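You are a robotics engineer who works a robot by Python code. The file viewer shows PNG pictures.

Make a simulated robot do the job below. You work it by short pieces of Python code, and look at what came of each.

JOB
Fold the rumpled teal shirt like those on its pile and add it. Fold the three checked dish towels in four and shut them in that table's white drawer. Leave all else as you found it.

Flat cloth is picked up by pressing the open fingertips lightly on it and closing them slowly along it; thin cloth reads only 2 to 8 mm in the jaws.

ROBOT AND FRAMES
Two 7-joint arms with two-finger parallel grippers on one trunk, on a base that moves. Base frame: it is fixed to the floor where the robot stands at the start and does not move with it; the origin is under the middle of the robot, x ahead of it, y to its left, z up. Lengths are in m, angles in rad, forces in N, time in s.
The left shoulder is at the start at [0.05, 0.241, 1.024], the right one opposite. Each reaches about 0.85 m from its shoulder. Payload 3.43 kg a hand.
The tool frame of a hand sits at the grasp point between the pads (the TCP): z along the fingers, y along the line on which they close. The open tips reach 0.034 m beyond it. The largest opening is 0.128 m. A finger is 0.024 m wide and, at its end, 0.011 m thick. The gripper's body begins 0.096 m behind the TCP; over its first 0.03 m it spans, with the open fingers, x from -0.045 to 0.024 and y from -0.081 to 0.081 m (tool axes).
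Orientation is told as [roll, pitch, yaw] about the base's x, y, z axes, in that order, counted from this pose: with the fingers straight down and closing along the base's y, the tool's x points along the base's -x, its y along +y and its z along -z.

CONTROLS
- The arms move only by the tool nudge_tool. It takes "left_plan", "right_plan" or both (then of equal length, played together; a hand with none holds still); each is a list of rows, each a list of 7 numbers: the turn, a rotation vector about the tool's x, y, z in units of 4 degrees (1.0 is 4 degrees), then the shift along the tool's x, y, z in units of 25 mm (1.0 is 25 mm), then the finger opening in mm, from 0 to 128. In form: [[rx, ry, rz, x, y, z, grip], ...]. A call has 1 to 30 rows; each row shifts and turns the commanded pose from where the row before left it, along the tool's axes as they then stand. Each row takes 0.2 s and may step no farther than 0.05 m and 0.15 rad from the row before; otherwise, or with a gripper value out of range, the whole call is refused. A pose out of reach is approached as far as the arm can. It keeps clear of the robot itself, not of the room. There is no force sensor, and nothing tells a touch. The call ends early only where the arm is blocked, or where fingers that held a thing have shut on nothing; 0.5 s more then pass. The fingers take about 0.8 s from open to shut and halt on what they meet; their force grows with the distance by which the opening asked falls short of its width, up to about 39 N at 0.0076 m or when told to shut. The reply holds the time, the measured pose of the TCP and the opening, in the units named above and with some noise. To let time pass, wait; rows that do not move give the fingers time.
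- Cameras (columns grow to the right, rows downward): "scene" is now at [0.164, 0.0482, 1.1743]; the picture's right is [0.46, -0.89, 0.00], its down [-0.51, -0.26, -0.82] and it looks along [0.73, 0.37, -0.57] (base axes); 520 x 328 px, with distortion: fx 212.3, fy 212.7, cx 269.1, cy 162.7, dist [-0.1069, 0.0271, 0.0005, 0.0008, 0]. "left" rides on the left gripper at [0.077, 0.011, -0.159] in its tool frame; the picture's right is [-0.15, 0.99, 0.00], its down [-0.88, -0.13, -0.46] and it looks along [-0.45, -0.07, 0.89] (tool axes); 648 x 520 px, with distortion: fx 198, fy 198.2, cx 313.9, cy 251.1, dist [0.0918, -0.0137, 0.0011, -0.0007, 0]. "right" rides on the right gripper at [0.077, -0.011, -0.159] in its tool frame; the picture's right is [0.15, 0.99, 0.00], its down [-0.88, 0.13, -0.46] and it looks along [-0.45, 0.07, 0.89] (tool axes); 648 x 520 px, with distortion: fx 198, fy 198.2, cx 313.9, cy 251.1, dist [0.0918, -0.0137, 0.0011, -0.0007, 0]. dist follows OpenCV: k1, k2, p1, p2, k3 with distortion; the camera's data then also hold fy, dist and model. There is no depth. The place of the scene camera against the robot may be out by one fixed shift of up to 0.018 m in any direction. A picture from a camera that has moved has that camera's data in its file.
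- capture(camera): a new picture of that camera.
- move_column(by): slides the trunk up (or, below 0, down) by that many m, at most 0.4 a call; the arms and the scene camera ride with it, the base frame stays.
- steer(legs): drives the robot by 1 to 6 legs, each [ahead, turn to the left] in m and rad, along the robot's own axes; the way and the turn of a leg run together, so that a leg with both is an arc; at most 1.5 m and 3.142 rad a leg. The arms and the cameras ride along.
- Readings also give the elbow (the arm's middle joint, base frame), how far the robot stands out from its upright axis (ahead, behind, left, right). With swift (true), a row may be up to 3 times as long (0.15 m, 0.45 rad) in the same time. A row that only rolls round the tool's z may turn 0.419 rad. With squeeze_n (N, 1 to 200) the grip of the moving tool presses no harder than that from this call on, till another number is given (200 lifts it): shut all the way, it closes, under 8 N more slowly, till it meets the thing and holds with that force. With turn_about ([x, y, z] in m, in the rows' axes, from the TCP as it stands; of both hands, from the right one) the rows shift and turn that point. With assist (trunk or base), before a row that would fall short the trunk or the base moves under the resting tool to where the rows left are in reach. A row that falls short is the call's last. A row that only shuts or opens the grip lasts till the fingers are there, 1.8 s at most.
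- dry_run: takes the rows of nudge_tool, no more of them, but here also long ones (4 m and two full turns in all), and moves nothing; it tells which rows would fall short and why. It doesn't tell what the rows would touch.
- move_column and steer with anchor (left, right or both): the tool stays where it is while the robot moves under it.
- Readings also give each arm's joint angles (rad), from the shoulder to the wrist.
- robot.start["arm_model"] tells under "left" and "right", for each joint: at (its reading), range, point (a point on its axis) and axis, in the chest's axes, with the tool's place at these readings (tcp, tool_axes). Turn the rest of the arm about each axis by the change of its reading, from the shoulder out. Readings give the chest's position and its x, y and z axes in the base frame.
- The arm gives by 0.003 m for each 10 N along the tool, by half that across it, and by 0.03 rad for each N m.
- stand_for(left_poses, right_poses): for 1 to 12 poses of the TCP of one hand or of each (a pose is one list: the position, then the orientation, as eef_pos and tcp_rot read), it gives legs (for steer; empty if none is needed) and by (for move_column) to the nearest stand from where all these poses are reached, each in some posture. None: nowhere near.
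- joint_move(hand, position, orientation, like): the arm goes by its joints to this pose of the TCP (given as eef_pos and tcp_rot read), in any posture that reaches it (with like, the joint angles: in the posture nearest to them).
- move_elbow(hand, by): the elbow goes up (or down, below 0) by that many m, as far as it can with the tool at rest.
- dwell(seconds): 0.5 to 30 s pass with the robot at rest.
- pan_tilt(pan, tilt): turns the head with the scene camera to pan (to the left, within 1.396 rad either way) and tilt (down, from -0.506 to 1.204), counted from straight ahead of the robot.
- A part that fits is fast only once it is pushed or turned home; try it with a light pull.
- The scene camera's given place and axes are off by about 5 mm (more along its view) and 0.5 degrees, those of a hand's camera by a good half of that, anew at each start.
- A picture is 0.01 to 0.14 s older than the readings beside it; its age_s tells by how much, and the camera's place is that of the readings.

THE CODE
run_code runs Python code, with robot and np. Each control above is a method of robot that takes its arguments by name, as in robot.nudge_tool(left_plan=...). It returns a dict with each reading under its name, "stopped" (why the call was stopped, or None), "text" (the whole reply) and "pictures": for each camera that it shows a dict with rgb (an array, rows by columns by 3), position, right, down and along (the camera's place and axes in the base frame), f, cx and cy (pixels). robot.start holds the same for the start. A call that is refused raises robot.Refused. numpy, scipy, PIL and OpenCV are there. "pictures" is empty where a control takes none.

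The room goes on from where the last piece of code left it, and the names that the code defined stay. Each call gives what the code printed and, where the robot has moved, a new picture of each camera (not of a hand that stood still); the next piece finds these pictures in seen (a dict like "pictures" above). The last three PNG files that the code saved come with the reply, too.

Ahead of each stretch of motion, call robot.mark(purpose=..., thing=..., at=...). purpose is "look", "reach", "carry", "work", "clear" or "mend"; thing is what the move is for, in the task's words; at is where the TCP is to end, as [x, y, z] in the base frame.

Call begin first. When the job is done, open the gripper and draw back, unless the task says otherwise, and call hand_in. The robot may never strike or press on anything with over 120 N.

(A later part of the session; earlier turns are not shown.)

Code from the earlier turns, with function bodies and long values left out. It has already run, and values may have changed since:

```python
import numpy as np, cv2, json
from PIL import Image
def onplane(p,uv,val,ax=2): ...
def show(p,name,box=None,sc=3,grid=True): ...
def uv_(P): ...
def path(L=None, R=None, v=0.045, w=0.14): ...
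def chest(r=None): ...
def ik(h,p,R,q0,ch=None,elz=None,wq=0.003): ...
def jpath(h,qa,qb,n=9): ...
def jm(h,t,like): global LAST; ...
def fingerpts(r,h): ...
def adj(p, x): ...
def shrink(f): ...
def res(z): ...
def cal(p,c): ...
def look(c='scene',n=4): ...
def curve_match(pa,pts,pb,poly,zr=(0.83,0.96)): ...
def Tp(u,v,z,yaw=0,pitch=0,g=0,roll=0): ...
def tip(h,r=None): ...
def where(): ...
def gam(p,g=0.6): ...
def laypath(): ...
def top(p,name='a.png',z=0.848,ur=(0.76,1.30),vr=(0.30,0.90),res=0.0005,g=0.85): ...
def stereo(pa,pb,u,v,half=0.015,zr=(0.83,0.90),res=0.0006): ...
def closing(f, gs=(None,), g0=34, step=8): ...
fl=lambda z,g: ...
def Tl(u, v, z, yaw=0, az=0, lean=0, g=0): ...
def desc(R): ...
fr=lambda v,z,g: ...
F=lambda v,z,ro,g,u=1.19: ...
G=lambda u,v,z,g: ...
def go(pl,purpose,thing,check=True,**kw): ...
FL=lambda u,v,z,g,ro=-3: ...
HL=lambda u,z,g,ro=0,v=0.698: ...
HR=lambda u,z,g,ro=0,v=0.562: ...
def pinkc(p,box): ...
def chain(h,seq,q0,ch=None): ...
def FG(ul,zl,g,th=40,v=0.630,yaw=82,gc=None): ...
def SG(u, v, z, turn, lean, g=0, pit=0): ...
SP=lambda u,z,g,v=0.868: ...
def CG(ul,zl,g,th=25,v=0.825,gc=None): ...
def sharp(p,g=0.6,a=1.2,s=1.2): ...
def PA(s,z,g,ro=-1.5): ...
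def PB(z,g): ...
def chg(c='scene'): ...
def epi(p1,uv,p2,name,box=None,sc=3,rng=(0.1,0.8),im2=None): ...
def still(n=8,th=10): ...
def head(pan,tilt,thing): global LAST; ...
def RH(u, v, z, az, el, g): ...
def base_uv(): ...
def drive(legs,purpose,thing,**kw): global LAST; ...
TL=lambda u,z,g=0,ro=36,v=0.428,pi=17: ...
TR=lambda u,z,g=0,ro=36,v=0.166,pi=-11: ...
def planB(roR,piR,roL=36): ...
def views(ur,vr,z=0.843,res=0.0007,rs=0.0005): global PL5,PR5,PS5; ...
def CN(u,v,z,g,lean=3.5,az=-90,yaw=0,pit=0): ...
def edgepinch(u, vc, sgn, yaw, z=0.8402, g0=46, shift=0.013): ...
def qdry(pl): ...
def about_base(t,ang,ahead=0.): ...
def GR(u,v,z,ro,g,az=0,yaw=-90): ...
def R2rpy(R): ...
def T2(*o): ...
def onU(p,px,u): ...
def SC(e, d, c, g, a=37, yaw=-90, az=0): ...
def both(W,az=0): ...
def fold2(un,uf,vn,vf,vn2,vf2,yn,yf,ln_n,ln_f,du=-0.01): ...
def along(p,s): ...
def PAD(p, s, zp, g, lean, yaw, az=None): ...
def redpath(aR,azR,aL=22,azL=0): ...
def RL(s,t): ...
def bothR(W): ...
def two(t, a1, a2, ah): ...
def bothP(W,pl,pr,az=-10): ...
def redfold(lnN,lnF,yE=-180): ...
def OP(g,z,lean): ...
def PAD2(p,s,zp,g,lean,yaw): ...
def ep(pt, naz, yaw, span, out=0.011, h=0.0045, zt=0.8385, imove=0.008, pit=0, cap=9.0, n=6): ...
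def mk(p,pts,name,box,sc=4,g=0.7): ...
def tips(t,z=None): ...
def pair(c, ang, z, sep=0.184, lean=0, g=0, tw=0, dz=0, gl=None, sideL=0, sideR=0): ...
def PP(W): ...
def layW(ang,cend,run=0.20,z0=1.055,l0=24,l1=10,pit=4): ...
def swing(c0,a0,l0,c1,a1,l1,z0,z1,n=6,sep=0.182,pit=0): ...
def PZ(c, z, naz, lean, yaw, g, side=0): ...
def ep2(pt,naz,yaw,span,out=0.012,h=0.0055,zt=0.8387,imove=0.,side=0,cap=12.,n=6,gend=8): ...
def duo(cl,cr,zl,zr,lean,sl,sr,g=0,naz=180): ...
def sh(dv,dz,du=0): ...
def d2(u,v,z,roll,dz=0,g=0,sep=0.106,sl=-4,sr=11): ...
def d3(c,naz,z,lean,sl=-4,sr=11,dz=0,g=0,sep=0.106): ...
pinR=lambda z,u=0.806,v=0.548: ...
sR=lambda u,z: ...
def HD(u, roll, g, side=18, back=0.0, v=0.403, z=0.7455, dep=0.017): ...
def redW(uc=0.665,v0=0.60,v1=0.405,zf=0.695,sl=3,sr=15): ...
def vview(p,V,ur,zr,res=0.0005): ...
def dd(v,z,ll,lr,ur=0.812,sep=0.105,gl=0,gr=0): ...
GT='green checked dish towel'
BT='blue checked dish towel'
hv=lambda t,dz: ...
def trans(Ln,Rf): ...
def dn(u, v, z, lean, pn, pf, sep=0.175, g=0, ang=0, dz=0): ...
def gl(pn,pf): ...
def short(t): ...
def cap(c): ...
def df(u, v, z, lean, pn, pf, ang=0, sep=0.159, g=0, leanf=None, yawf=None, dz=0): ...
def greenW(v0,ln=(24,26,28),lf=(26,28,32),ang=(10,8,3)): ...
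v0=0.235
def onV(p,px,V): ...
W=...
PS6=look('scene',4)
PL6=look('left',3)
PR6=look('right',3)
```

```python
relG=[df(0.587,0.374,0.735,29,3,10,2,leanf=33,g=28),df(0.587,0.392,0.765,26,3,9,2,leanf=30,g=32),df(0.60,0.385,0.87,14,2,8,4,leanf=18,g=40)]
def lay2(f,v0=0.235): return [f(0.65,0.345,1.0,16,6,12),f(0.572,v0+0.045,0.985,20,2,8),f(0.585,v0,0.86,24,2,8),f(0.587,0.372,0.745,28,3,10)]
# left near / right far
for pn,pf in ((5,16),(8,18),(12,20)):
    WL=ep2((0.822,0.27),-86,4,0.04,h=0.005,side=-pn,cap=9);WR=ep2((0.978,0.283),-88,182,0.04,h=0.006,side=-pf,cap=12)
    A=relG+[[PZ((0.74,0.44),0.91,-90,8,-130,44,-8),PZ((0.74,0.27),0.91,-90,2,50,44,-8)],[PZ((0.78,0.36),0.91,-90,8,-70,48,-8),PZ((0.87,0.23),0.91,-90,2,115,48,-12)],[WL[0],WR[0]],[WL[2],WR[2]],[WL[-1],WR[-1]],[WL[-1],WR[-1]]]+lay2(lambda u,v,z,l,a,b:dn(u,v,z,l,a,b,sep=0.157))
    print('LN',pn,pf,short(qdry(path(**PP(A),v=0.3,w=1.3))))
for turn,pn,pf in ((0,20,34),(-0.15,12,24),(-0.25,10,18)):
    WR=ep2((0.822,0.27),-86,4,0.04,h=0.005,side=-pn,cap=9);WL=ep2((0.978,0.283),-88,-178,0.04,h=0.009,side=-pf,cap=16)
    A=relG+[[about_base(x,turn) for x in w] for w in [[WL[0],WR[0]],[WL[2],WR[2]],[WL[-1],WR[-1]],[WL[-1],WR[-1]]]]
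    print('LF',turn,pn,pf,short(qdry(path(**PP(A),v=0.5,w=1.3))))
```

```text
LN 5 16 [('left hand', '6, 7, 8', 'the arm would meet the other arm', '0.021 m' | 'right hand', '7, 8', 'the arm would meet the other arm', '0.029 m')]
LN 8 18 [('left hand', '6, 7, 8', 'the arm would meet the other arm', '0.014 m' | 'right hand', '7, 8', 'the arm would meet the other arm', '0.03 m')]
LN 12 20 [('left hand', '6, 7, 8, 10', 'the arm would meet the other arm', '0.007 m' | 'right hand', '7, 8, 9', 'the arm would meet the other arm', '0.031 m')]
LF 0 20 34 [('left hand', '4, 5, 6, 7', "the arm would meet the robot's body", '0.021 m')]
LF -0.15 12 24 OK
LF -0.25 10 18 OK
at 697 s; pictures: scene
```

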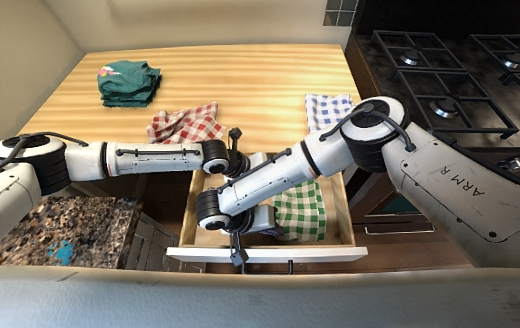

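```python
TURN=-0.17
WRb=ep2((0.822,0.27),-86,4,0.04,h=0.005,side=-5,cap=9);WLb=ep2((0.978,0.283),-88,-178,0.04,h=0.009,side=-22,cap=16)
pre=[about_base(PZ((0.972,0.33),0.925,-88,12,-178,48,-20),TURN),about_base(hv(WRb[0],0.02),TURN)]
W=relG+[[PZ((0.82,0.41),0.91,-84,14,-174,44,-12),PZ((0.66,0.38),0.905,-84,10,6,44,-4)],pre]
go(path(**PP(W),v=[0.012,0.02,0.04,0.04,0.045]),'clear',GT)
PS6=look('scene',4);PR6=look('right',3)
Image.fromarray(np.hstack([top(p,None,0.722,(0.50,0.84),(0.17,0.50),0.0005,0.7) for p in (PS6,PR6)])).save('a.png')
```

```text
DRY 14 every row is in reach
t 701.0 stopped None base [0.2465, 0.4334, 0.096] chest z 1.211 out [0.7, 0.28, 0.34, 0.36]
  left [0.913  0.5451 0.9569] [ 0.223  0.339 -2.761] gap 0.047 err mm [0.4 0.4 0.6] 0.002 q [1.55, 0.155, -1.674, 0.939, 1.421, -1.115, -2.059] el [0.578, 0.739, 1.202]
  right [0.7976 0.4316 0.9363] [-0.078 -0.091  0.347] gap 0.0531 err mm [-0.5 -0.7  0.3] 0.004 q [1.578, 0.23, -1.716, 1.283, 1.497, -1.429, 0.822] el [0.631, 0.179, 1.21]
left tip [0.9755 0.4471 0.9256] elbow [0.6489 0.6776 1.202 ]
right tip [0.8403 0.348  0.9025] elbow [0.6457 0.1151 1.21  ]
at 701 s; pictures: scene, right, left, a.png
```

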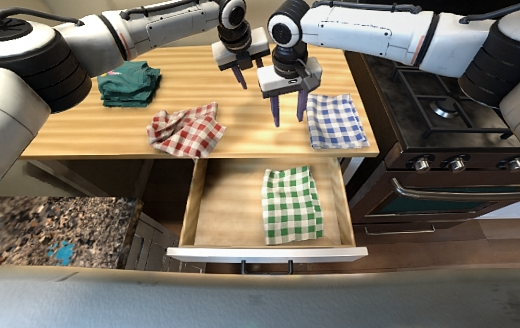

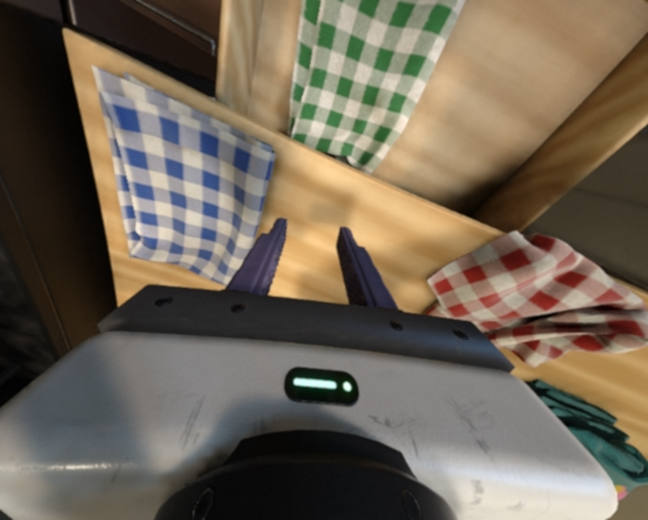

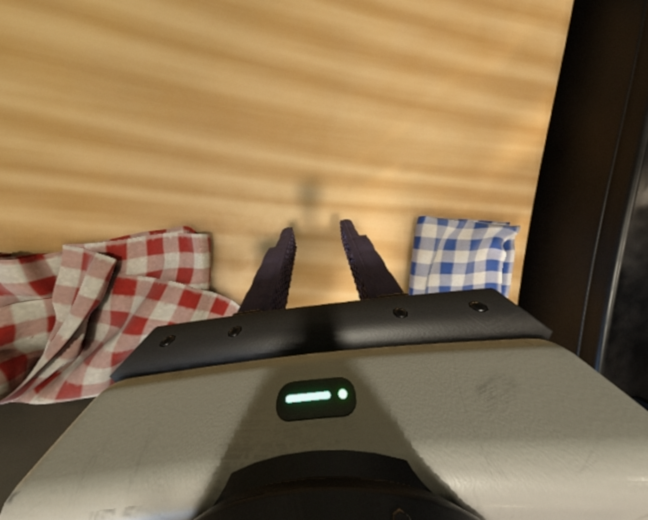

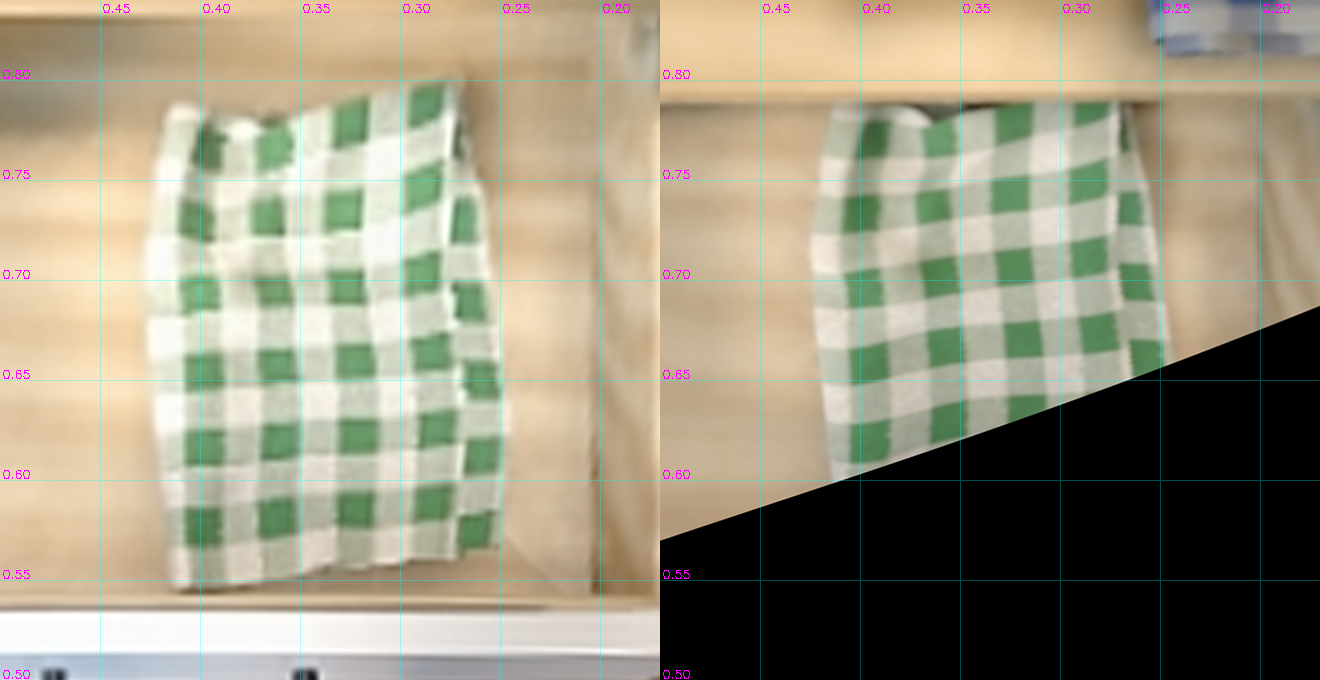

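```python
PR7=PR6
drive([[0.0,TURN]],'reach',BT)
PS6=look('scene',4);PL6=look('left',3);PR6=look('right',4)
Image.fromarray(np.hstack([top(p,None,0.85,(0.76,1.05),(0.08,0.34),0.0005,0.7) for p in (PL6,PR6,PR7)])).save('a.png')
mk(sharp(PR6,1.0,0.6),tips(WRb[2]),'b.png',(220,150,380,290),7);
```

```text
None [ 0.2892  0.4031 -0.174 ]
left tip [0.9726 0.3302 0.9251] elbow [0.6896 0.6122 1.202 ]
right tip [0.822  0.2545 0.9019] elbow [0.5908 0.0583 1.21  ]
at 702 s; pictures: scene, right, left, a.png, b.png
```

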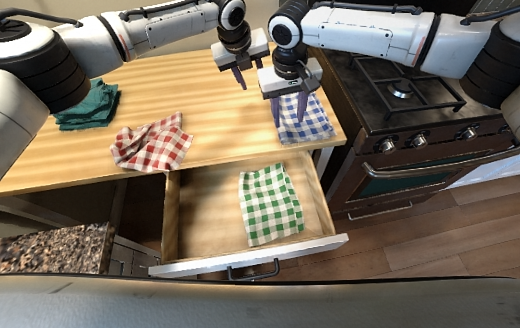

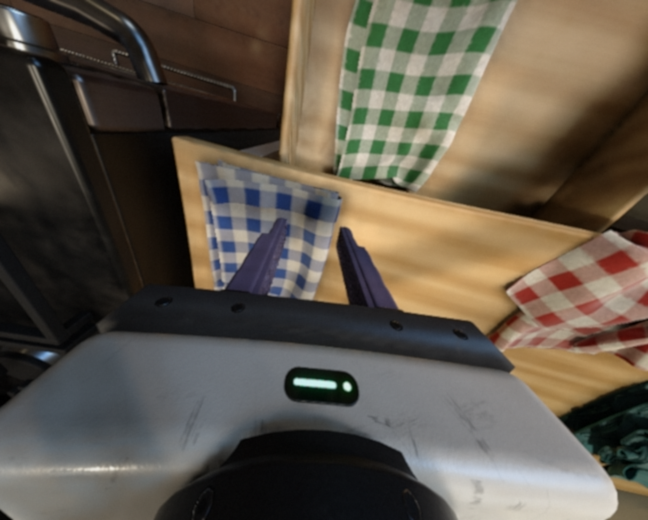

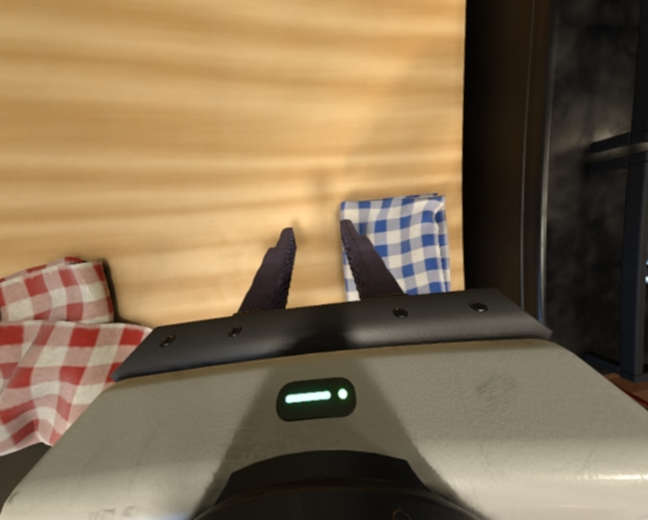

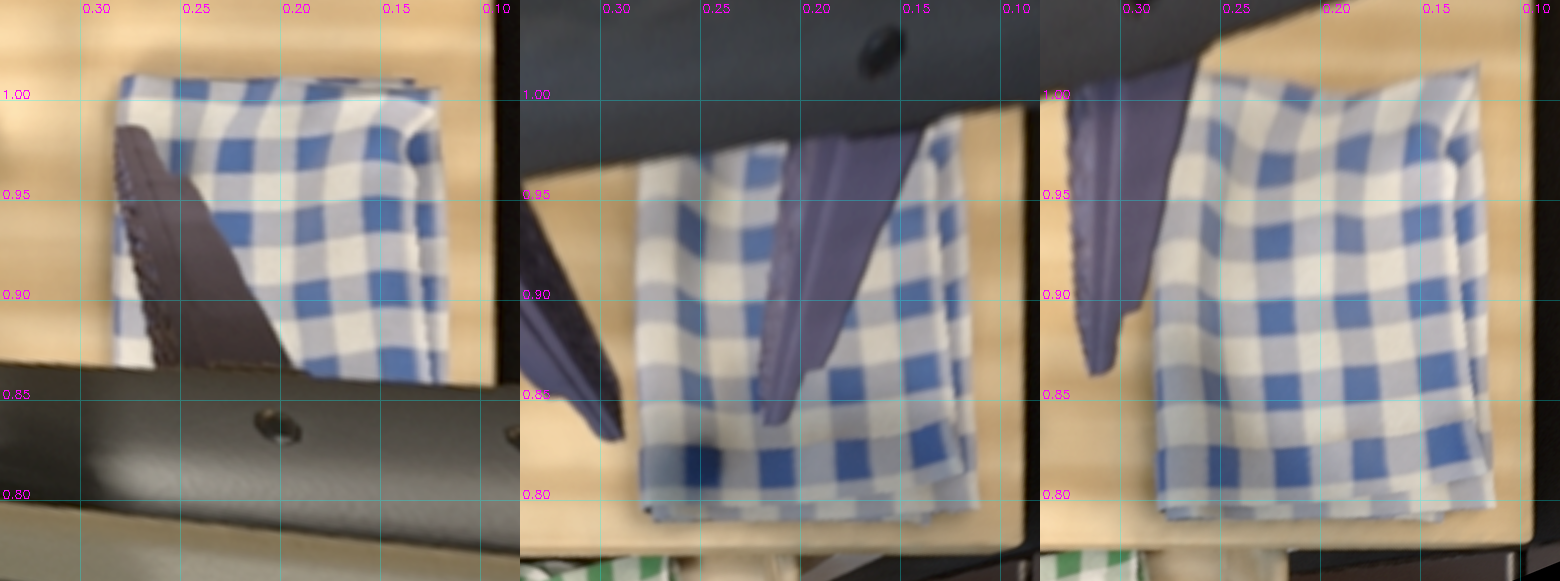

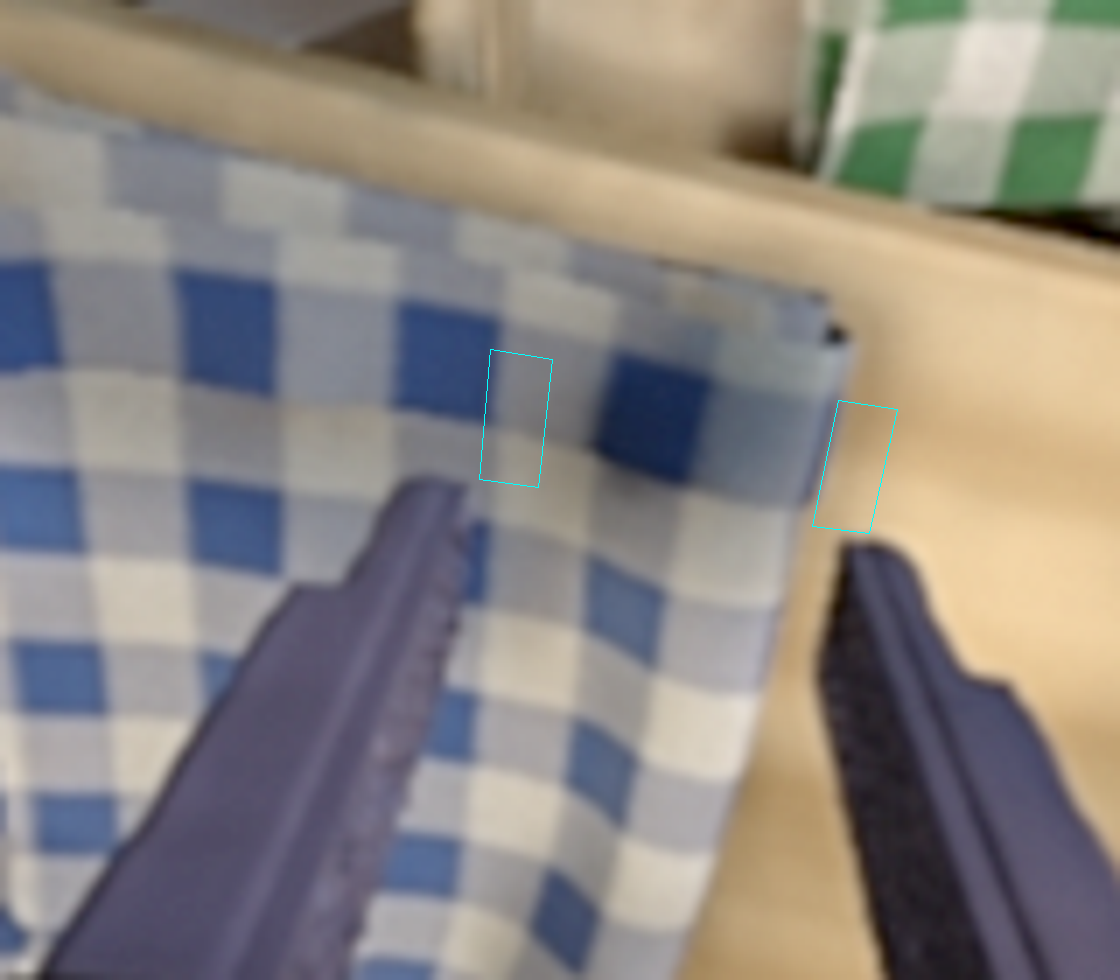

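```python
WR=ep2((0.825,0.281),-90,0,0.048,h=0.005,side=-4,cap=9,n=8,imove=0.004)
for pf,rl,rp in ((21,0,-12),(23,0,-12),(23,-4,-14),(25,-4,-16)):
    WL=ep2((0.98,0.2825),-90,-180,0.044,h=0.0085,side=-pf,cap=15,out=0.013,n=7)
    Rt=PZ((0.825,0.241),0.852,-90,rl,0,0,rp)
    plan=path(L=[None]*(len(WR))+[hv(WL[0],0.0)]+WL[1:],R=WR+[Rt]+[None]*(len(WL)-1),v=0.05)
    t_=short(qdry(plan));print(pf,rl,rp,len(plan['left']),t_)
    if t_=='OK':break
if t_=='OK':
    go(path(R=WR,v=[0.025,0.025,0.012]+[0.02]*9),'reach',BT)
    PR6=look('right',4);mk(sharp(PR6,1.0,0.6),[],'b.png',(250,170,370,300),8)
```

```text
21 0 -12 24 [('left hand', '15, 16', "the arm would meet the robot's body", '0.017 m')]
23 0 -12 24 OK
DRY 13 every row is in reach
t 705.4 stopped None base [0.2475, 0.43, -0.074] chest z 1.211 out [0.7, 0.28, 0.34, 0.34]
  left [0.9219 0.4309 0.9568] [ 0.225  0.34  -2.932] gap 0.047 err mm [-0.5  0.2  0.4] 0.003 q [1.548, 0.157, -1.674, 0.941, 1.419, -1.114, -2.059] el [0.625, 0.678, 1.202]
  right [0.7944 0.3286 0.8785] [-0.157 -0.072  0.114] gap 0.013 err mm [0.5 1.4 3.7] 0.004 q [1.48, 0.157, -1.768, 1.155, 1.414, -1.412, 0.859] el [0.585, 0.14, 1.179]
left tip [0.9721 0.3304 0.9256] elbow [0.6896 0.6122 1.202 ]
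right tip [0.8257 0.2424 0.845 ] elbow [0.5961 0.0809 1.179 ]
at 705 s; pictures: scene, right, b.png
```

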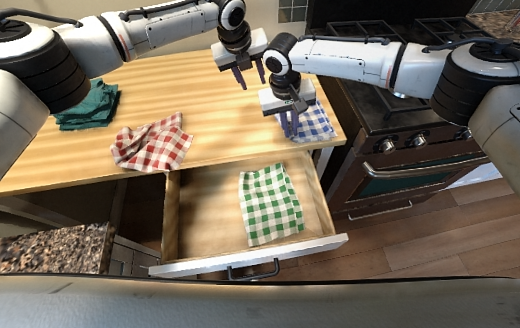

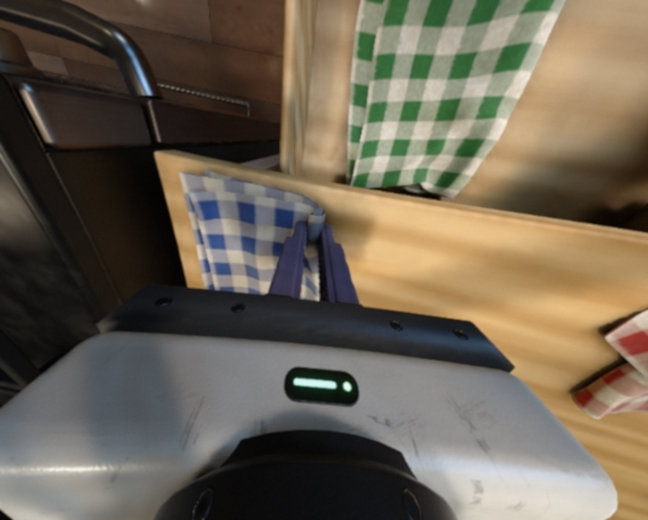

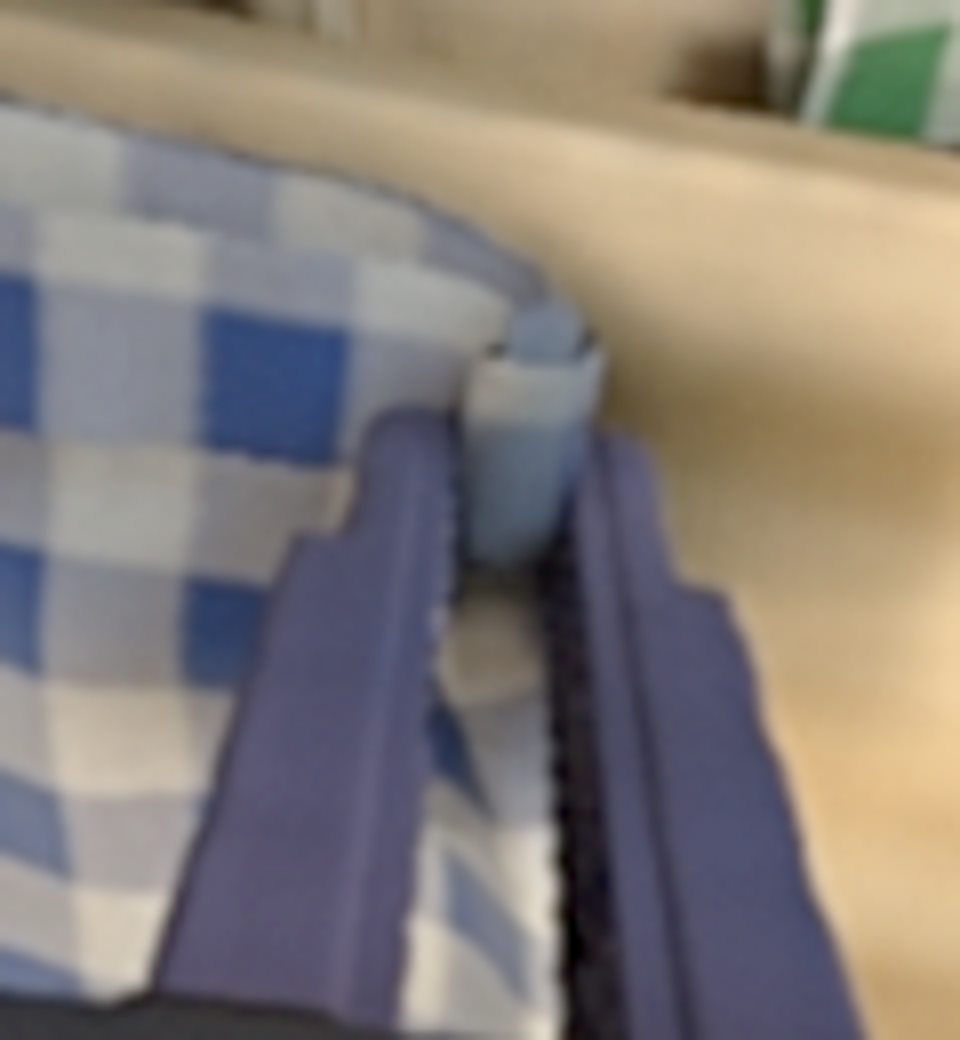

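```python
Rt=PZ((0.8255,0.242),0.852,-90,0,0,0,-12)
go(path(L=[hv(WL[0],0.0)]+WL[1:],R=[Rt]+[None]*(len(WL)-1),v=[0.03,0.025,0.012]+[0.02]*(len(WL)-3)),'reach',BT)
W=[df(0.824,0.243,0.864,2,12,23,0.3,sep=0.1545,leanf=15),df(0.815,0.25,0.905,10,12,22,2,sep=0.154,leanf=16)]
go(path(**PP(W),v=[0.01,0.022]),'carry',BT)
PS6=look('scene',4);PL6=look('left',3);PR6=look('right',3)
a=mk(PL6,[],None,(270,150,450,300),5);b=mk(PR6,[],None,(180,150,360,300),5)
Image.fromarray(np.hstack([a,b])).save('b.png')
```

```text
DRY 14 every row is in reach
t 708.4 stopped None base [0.2475, 0.43, -0.074] chest z 1.2115 out [0.72, 0.28, 0.3, 0.4]
  left [0.9372 0.3454 0.88  ] [ 0.293  0.388 -2.927] gap 0.0067 err mm [ 0.3 -0.3  4.1] 0.009 q [1.361, -0.218, -1.632, 0.382, 1.375, -0.909, -2.243] el [0.6, 0.564, 1.148]
  right [0.7898 0.3225 0.886 ] [-0.005 -0.211  0.099] gap 0.0122 err mm [-0.4  0.   0.7] 0.006 q [1.485, 0.354, -1.751, 1.428, 1.34, -1.23, 0.965] el [0.569, 0.081, 1.182]
left tip [0.9804 0.2418 0.8499] elbow [0.6533 0.5013 1.148 ]
right tip [0.8252 0.2419 0.8528] elbow [0.5742 0.0238 1.182 ]
DRY 4 every row is in reach
t 710.4 stopped None base [0.2475, 0.43, -0.074] chest z 1.2114 out [0.71, 0.28, 0.29, 0.36]
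  left [0.9236 0.3575 0.9354] [ 0.298  0.372 -2.899] gap 0.0052 err mm [-1.2 -0.2  0.1] 0.005 q [1.491, -0.035, -1.681, 0.759, 1.381, -1.011, -2.014] el [0.62, 0.619, 1.185]
  right [0.777  0.3356 0.9379] [-0.182 -0.201  0.173] gap 0.0122 err mm [-1.2  0.7  0.1] 0.006 q [1.616, 0.25, -1.778, 1.464, 1.365, -1.422, 1.023] el [0.58, 0.111, 1.221]
left tip [0.9678 0.2553 0.9051] elbow [0.6787 0.554  1.185 ]
right tip [0.8137 0.2507 0.9051] elbow [0.5882 0.0525 1.221 ]
at 711 s; pictures: scene, right, left, b.png
```

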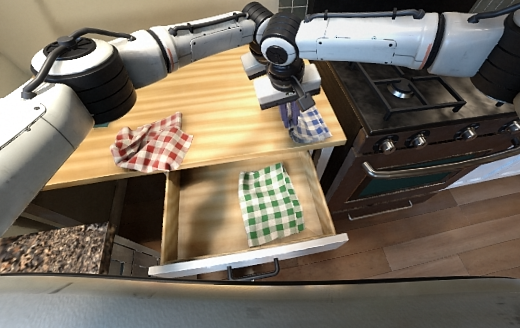

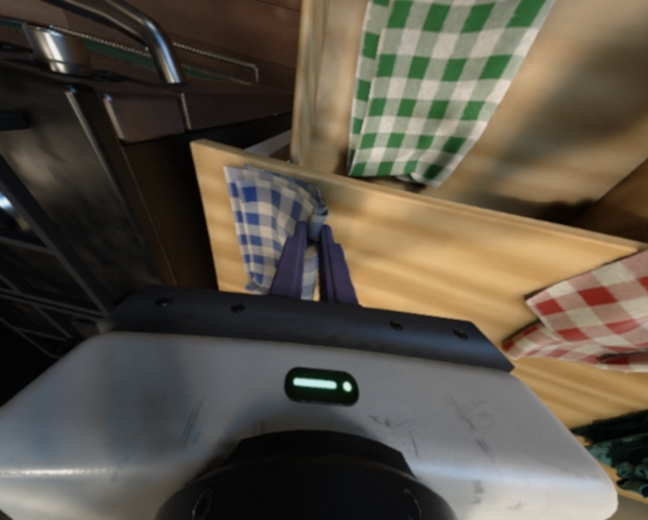

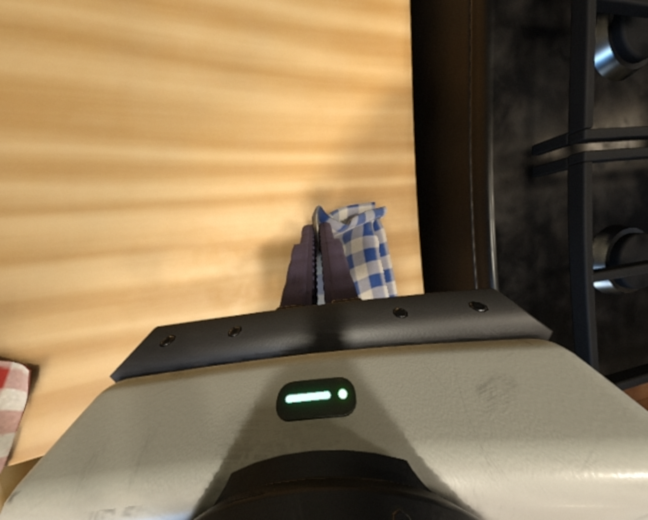

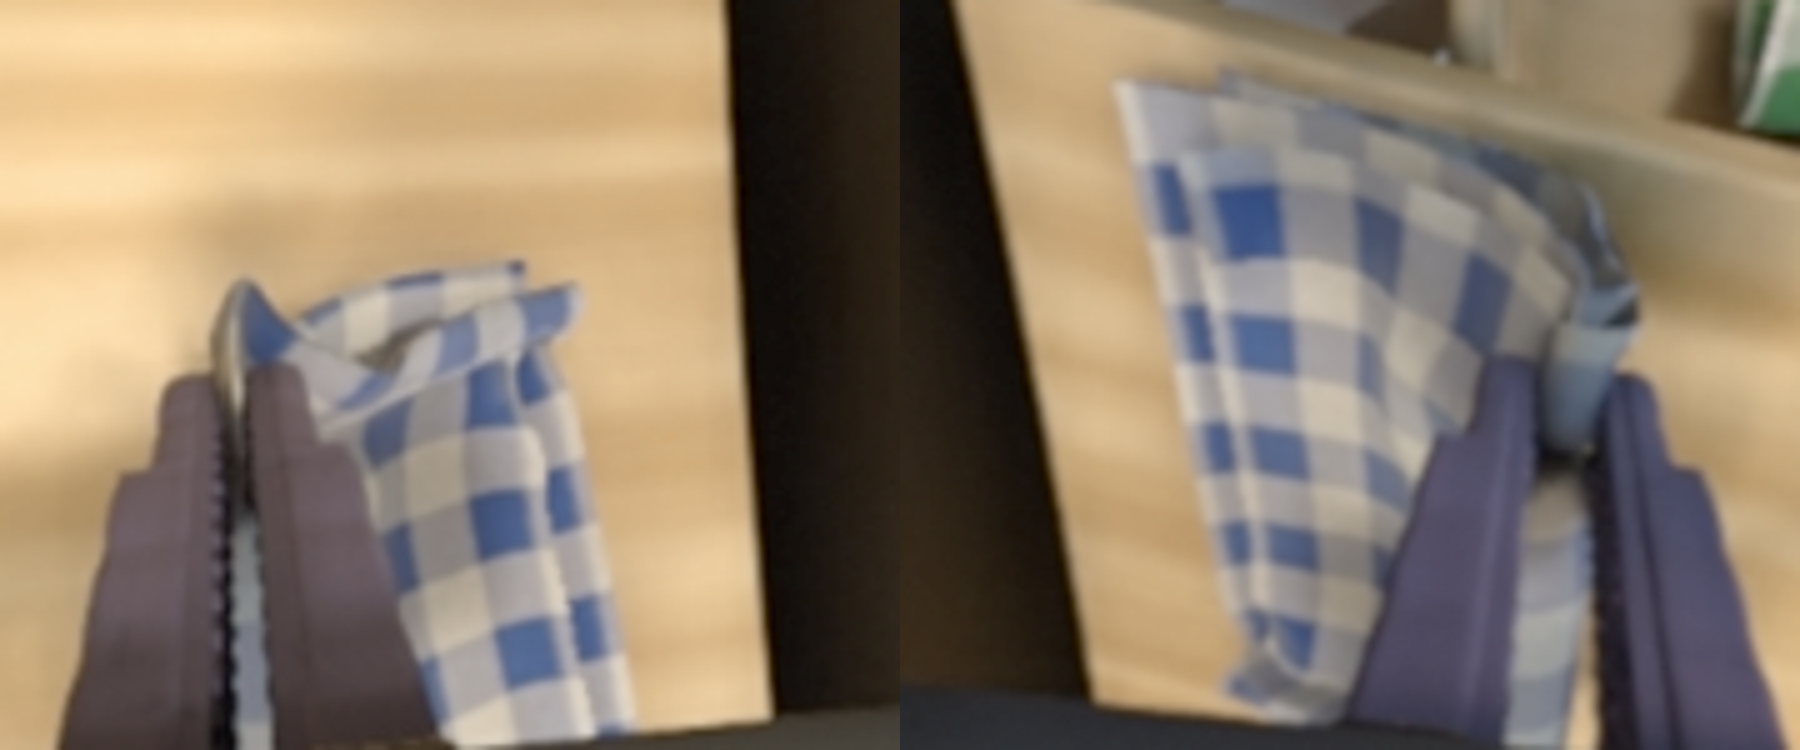

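```python
PRa=PR6
W=[df(0.80,0.245,0.985,12,10,20,3,sep=0.154,leanf=18)]
go(path(**PP(W),v=0.028),'carry',BT)
PR6=look('right',3);PS6=look('scene',3)
a=mk(PRa,[],None,(270,160,350,260),9,0.55);b=mk(PR6,[],None,(270,160,350,260),9,0.55)
Image.fromarray(np.hstack([a,b])).save('b.png');show(gam(PS6,0.8),'s.png',(240,50,360,170),7)
```

```text
DRY 3 every row is in reach
t 711.7 stopped None base [0.2475, 0.43, -0.074] chest z 1.2109 out [0.69, 0.28, 0.3, 0.37]
  left [0.9098 0.3548 1.015 ] [ 0.337  0.332 -2.878] gap 0.0052 err mm [-1.  -0.2 -0.4] 0.004 q [1.609, 0.033, -1.59, 0.892, 1.431, -1.147, -1.967] el [0.624, 0.64, 1.222]
  right [0.7639 0.3296 1.0182] [-0.211 -0.173  0.19 ] gap 0.0122 err mm [-0.8 -0.   0.4] 0.003 q [1.752, 0.271, -1.702, 1.51, 1.489, -1.578, 0.984] el [0.574, 0.105, 1.263]
left tip [0.9528 0.2528 0.9847] elbow [0.6848 0.5745 1.222 ]
right tip [0.7993 0.2451 0.9855] elbow [0.5816 0.0472 1.263 ]
at 713 s; pictures: scene, right, left, b.png, s.png
```

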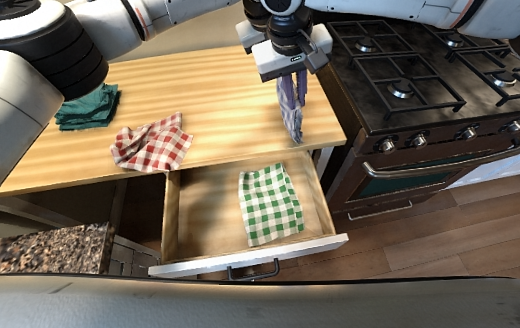

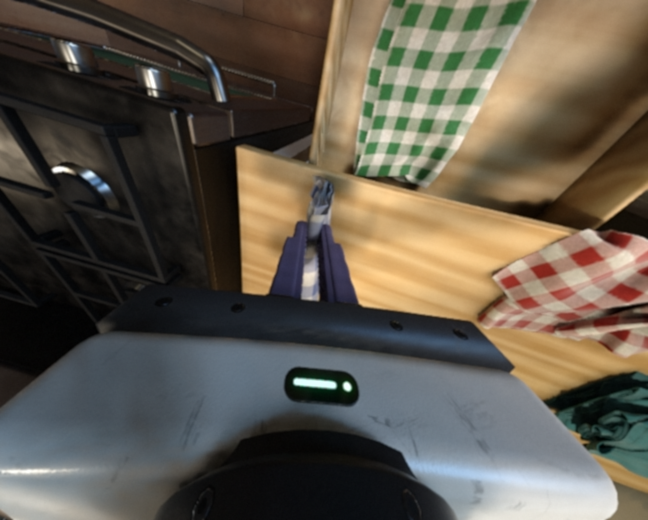

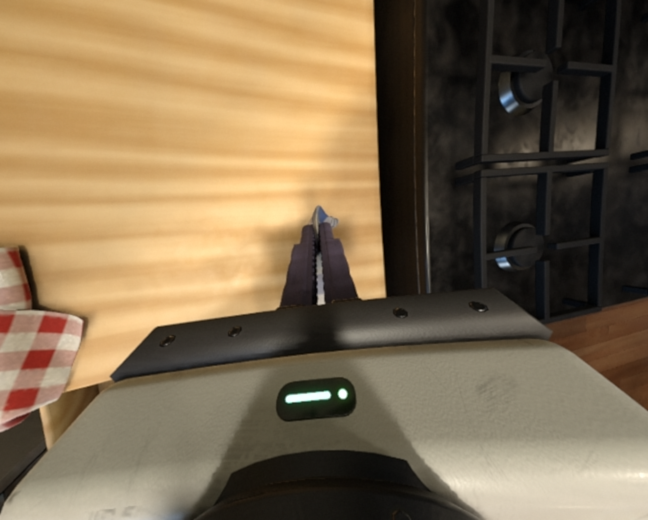

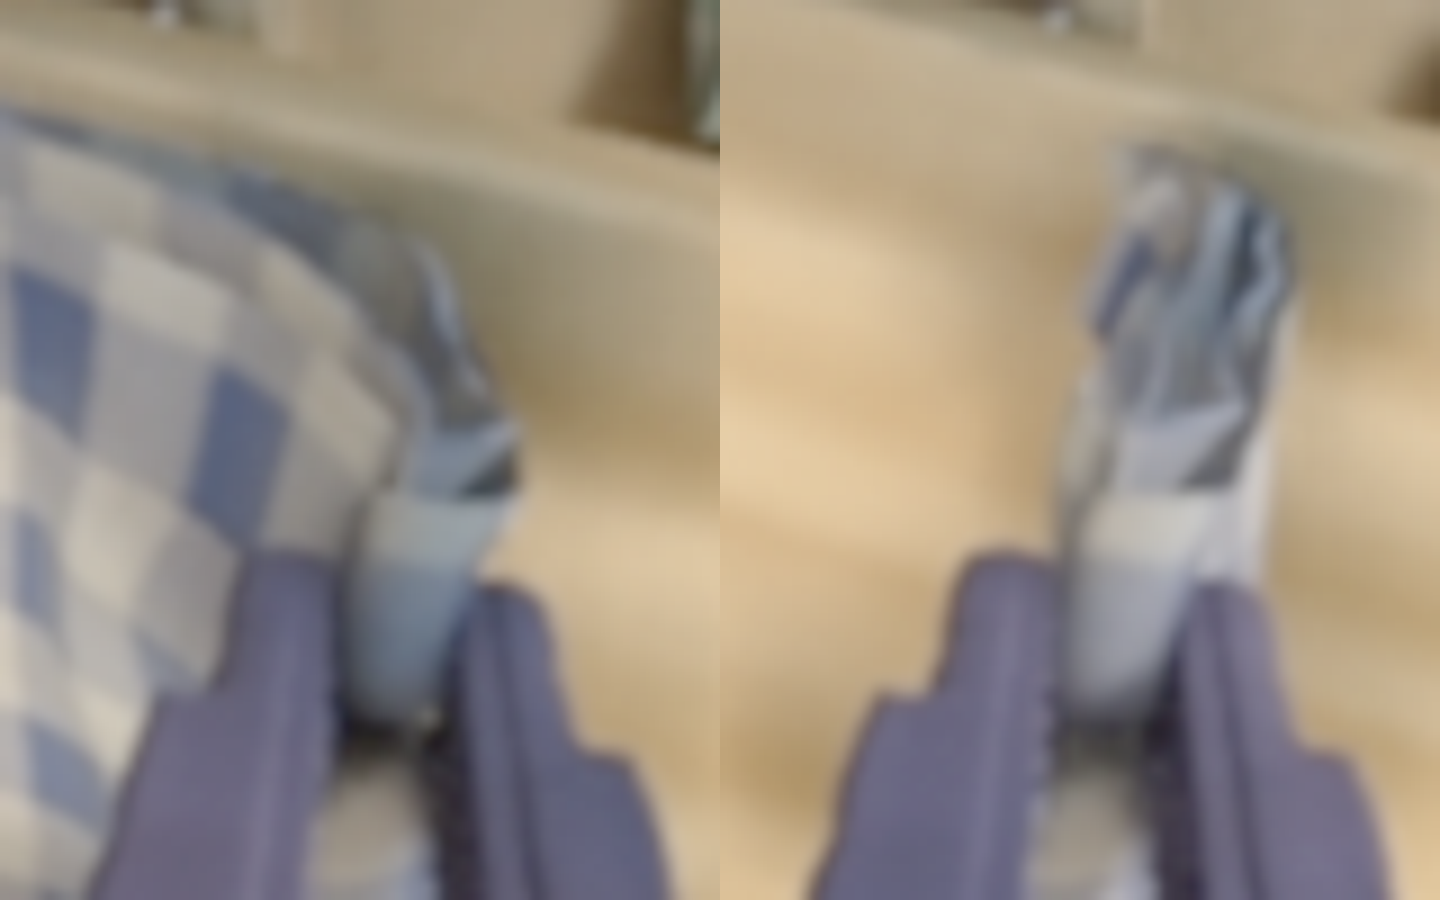

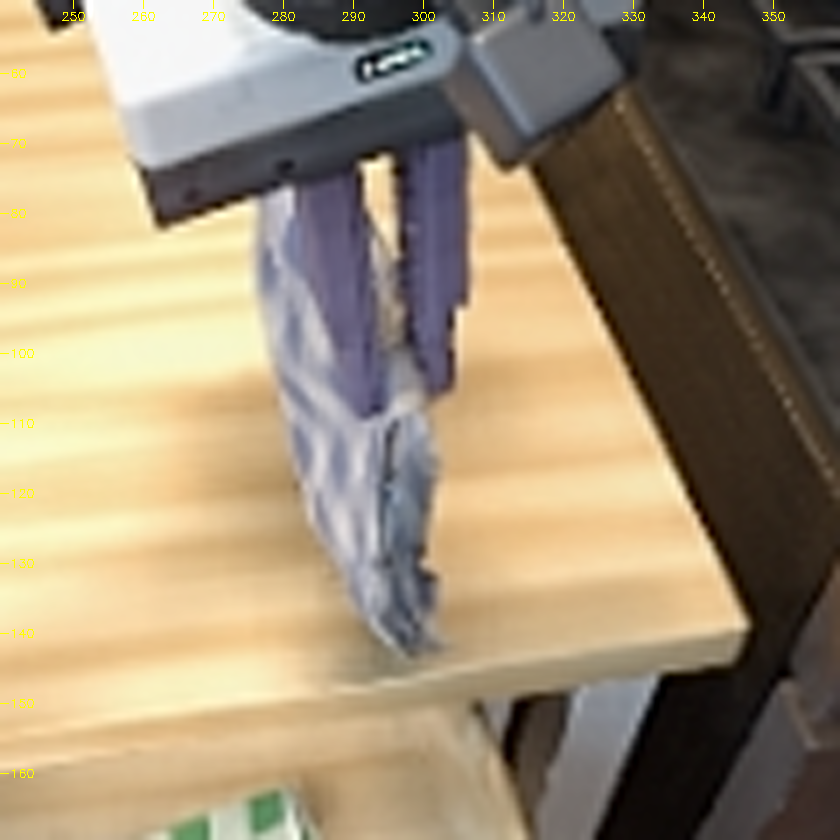

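```python
S_=0.154
WB1=[df(0.68,0.31,0.995,16,6,13,8,sep=S_,leanf=20),df(0.578,0.285,0.975,20,2,8,8,sep=S_,leanf=24),df(0.586,0.268,0.90,24,2,8,6,sep=S_,leanf=26),df(0.587,0.258,0.872,24,2,8,5,sep=S_,leanf=26)]
WB2=[df(0.587,0.272,0.848,25,2,8,4,sep=S_,leanf=27),df(0.588,0.305,0.818,26,3,9,4,sep=S_,leanf=28),df(0.589,0.355,0.772,27,3,10,3,sep=S_,leanf=31),df(0.589,0.388,0.746,27,3,10,2,sep=S_,leanf=33)]
t_=short(qdry(path(**PP([[about_base(x,0.174) for x in w] for w in WB1+WB2]),v=0.2,w=0.4)));print(t_)
if t_=='OK':
    drive([[0.0,0.174]],'carry',BT)
    go(path(**PP(WB1),v=[0.04,0.036,0.028,0.02]),'carry',BT)
    PL6=look('left',2);PR6=look('right',2)
    a=mk(PL6,[],None,(240,160,400,310),6);b=mk(PR6,[],None,(240,160,400,310),6)
    Image.fromarray(np.hstack([a,b])).save('b.png')
```

```text
OK
None [ 0.2877  0.407  -0.006 ]
left tip [0.9692 0.3673 0.9843] elbow [0.651  0.6382 1.222 ]
right tip [0.8194 0.3344 0.9852] elbow [0.6395 0.1037 1.263 ]
DRY 12 every row is in reach
t 717.8 stopped None base [0.2456, 0.4337, 0.094] chest z 1.2116 out [0.51, 0.28, 0.32, 0.38]
  left [0.7023 0.3574 0.9019] [ 0.454  0.124 -2.889] gap 0.0049 err mm [ 0.1 -0.2 -0.4] 0.006 q [1.4, 0.157, -1.689, 1.609, 1.23, -0.99, -1.482] el [0.574, 0.738, 1.157]
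  right [0.5551 0.3285 0.9026] [-0.419 -0.028  0.206] gap 0.0122 err mm [ 0.5 -0.2 -0.4] 0.006 q [1.667, 0.281, -1.998, 2.18, 1.48, -1.604, 1.794] el [0.629, 0.161, 1.232]
left tip [0.7405 0.2713 0.8716] elbow [0.6448 0.677  1.157 ]
right tip [0.5875 0.2578 0.8716] elbow [0.6419 0.0974 1.232 ]
at 718 s; pictures: scene, right, left, b.png
```

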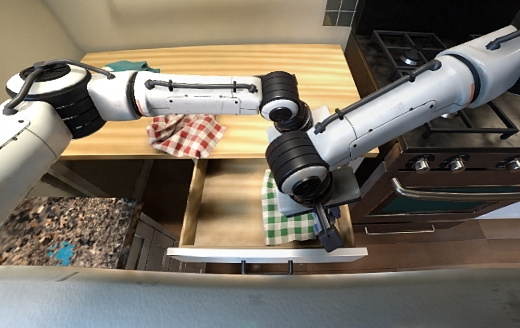

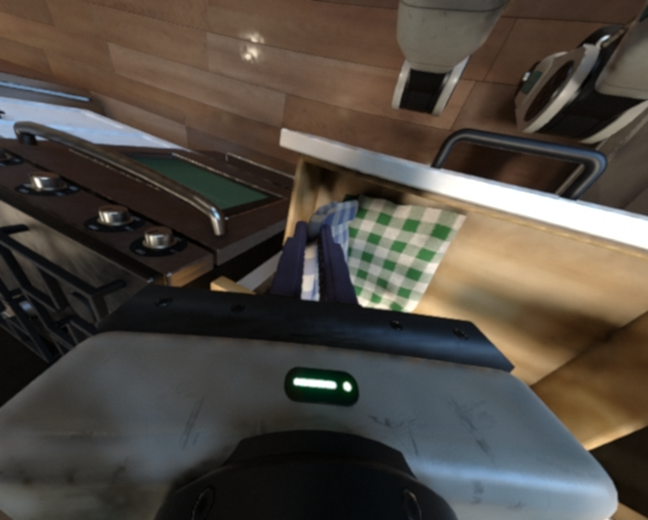

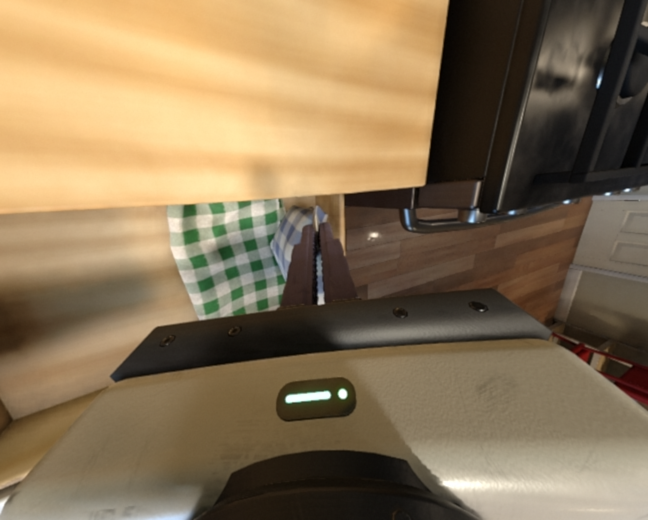

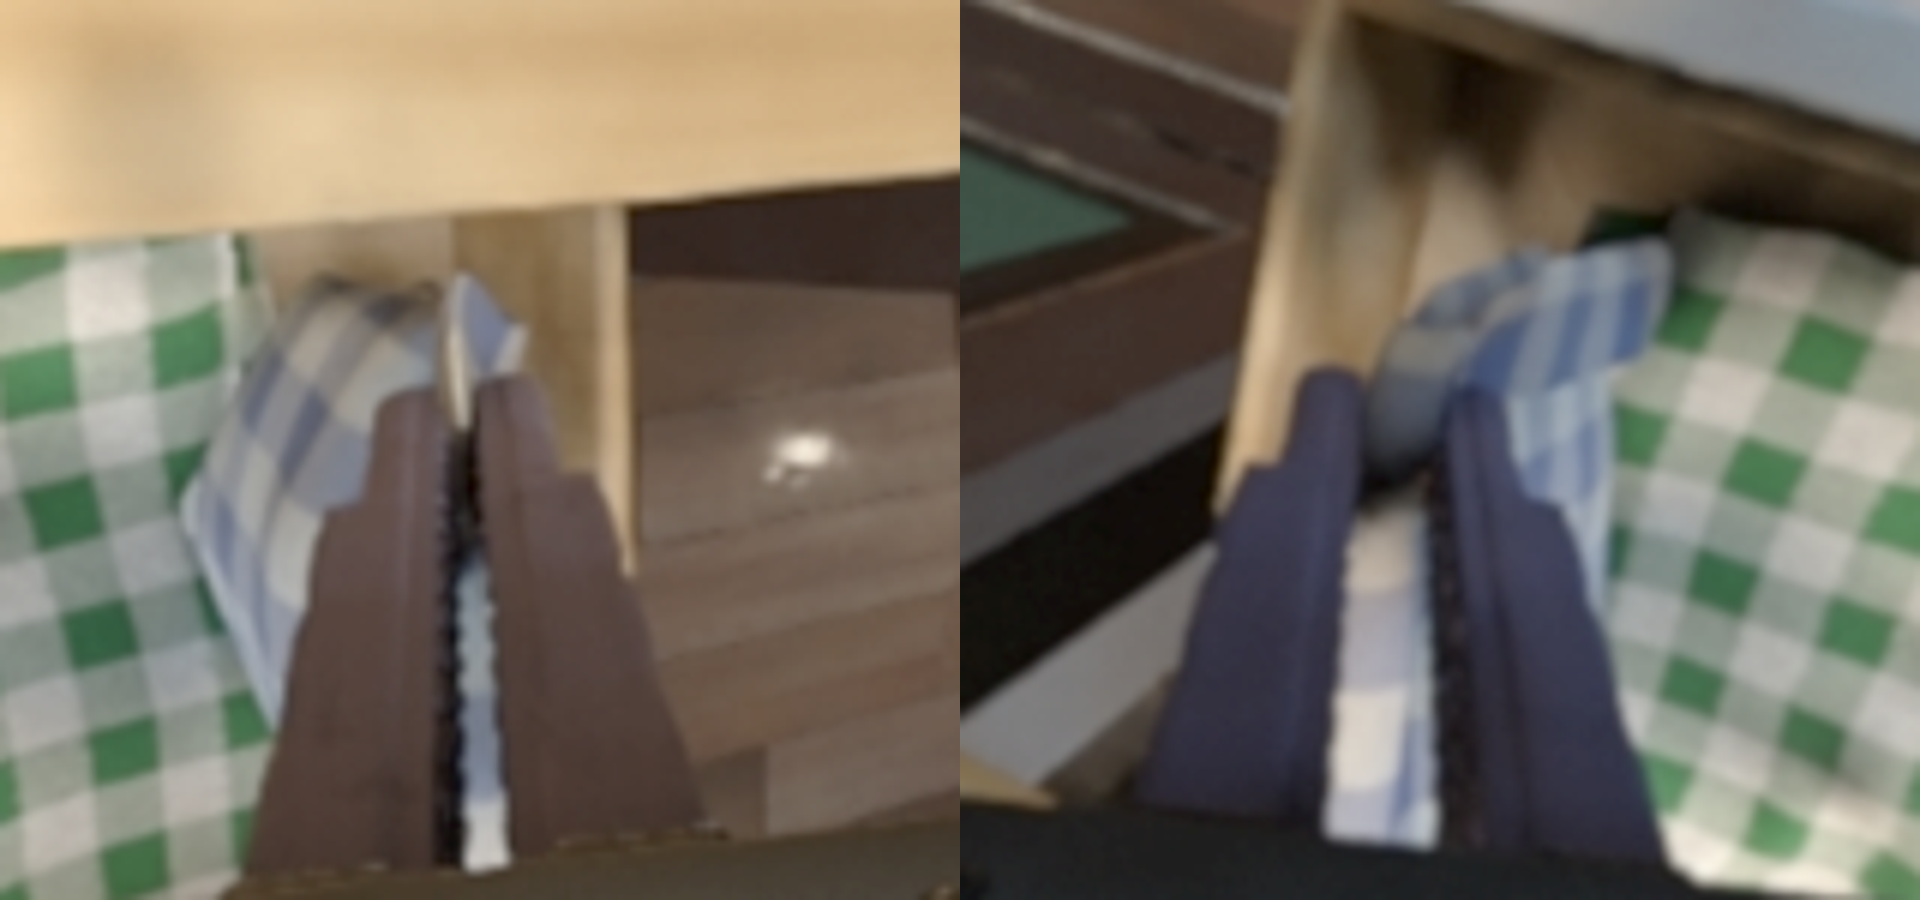

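```python
go(path(**PP(WB2),v=[0.02,0.024,0.026,0.018]),'carry',BT)
PL6=look('left',2);PR6=look('right',2)
a=mk(PL6,[],None,(270,160,450,310),5);b=mk(PR6,[],None,(190,160,370,310),5,0.6)
Image.fromarray(np.hstack([a,b])).save('b.png')
```

```text
DRY 10 every row is in reach
t 720.7 stopped None base [0.2456, 0.4337, 0.094] chest z 1.2112 out [0.51, 0.28, 0.45, 0.3]
  left [0.6912 0.4831 0.7742] [ 0.578  0.147 -2.906] gap 0.0049 err mm [-0.4  0.2  0.1] 0.008 q [1.171, 0.534, -1.843, 1.667, 1.086, -0.562, -1.733] el [0.512, 0.845, 1.098]
  right [0.5437 0.4596 0.776 ] [-0.471 -0.047  0.161] gap 0.0122 err mm [ 0.2 -0.3 -0.3] 0.002 q [1.323, -0.22, -2.105, 1.515, 1.389, -1.564, 1.794] el [0.599, 0.312, 1.128]
left tip [0.7426 0.3938 0.746 ] elbow [0.5938 0.7897 1.098 ]
right tip [0.5892 0.3877 0.7457] elbow [0.6272 0.2506 1.128 ]
at 721 s; pictures: scene, right, left, b.png
```

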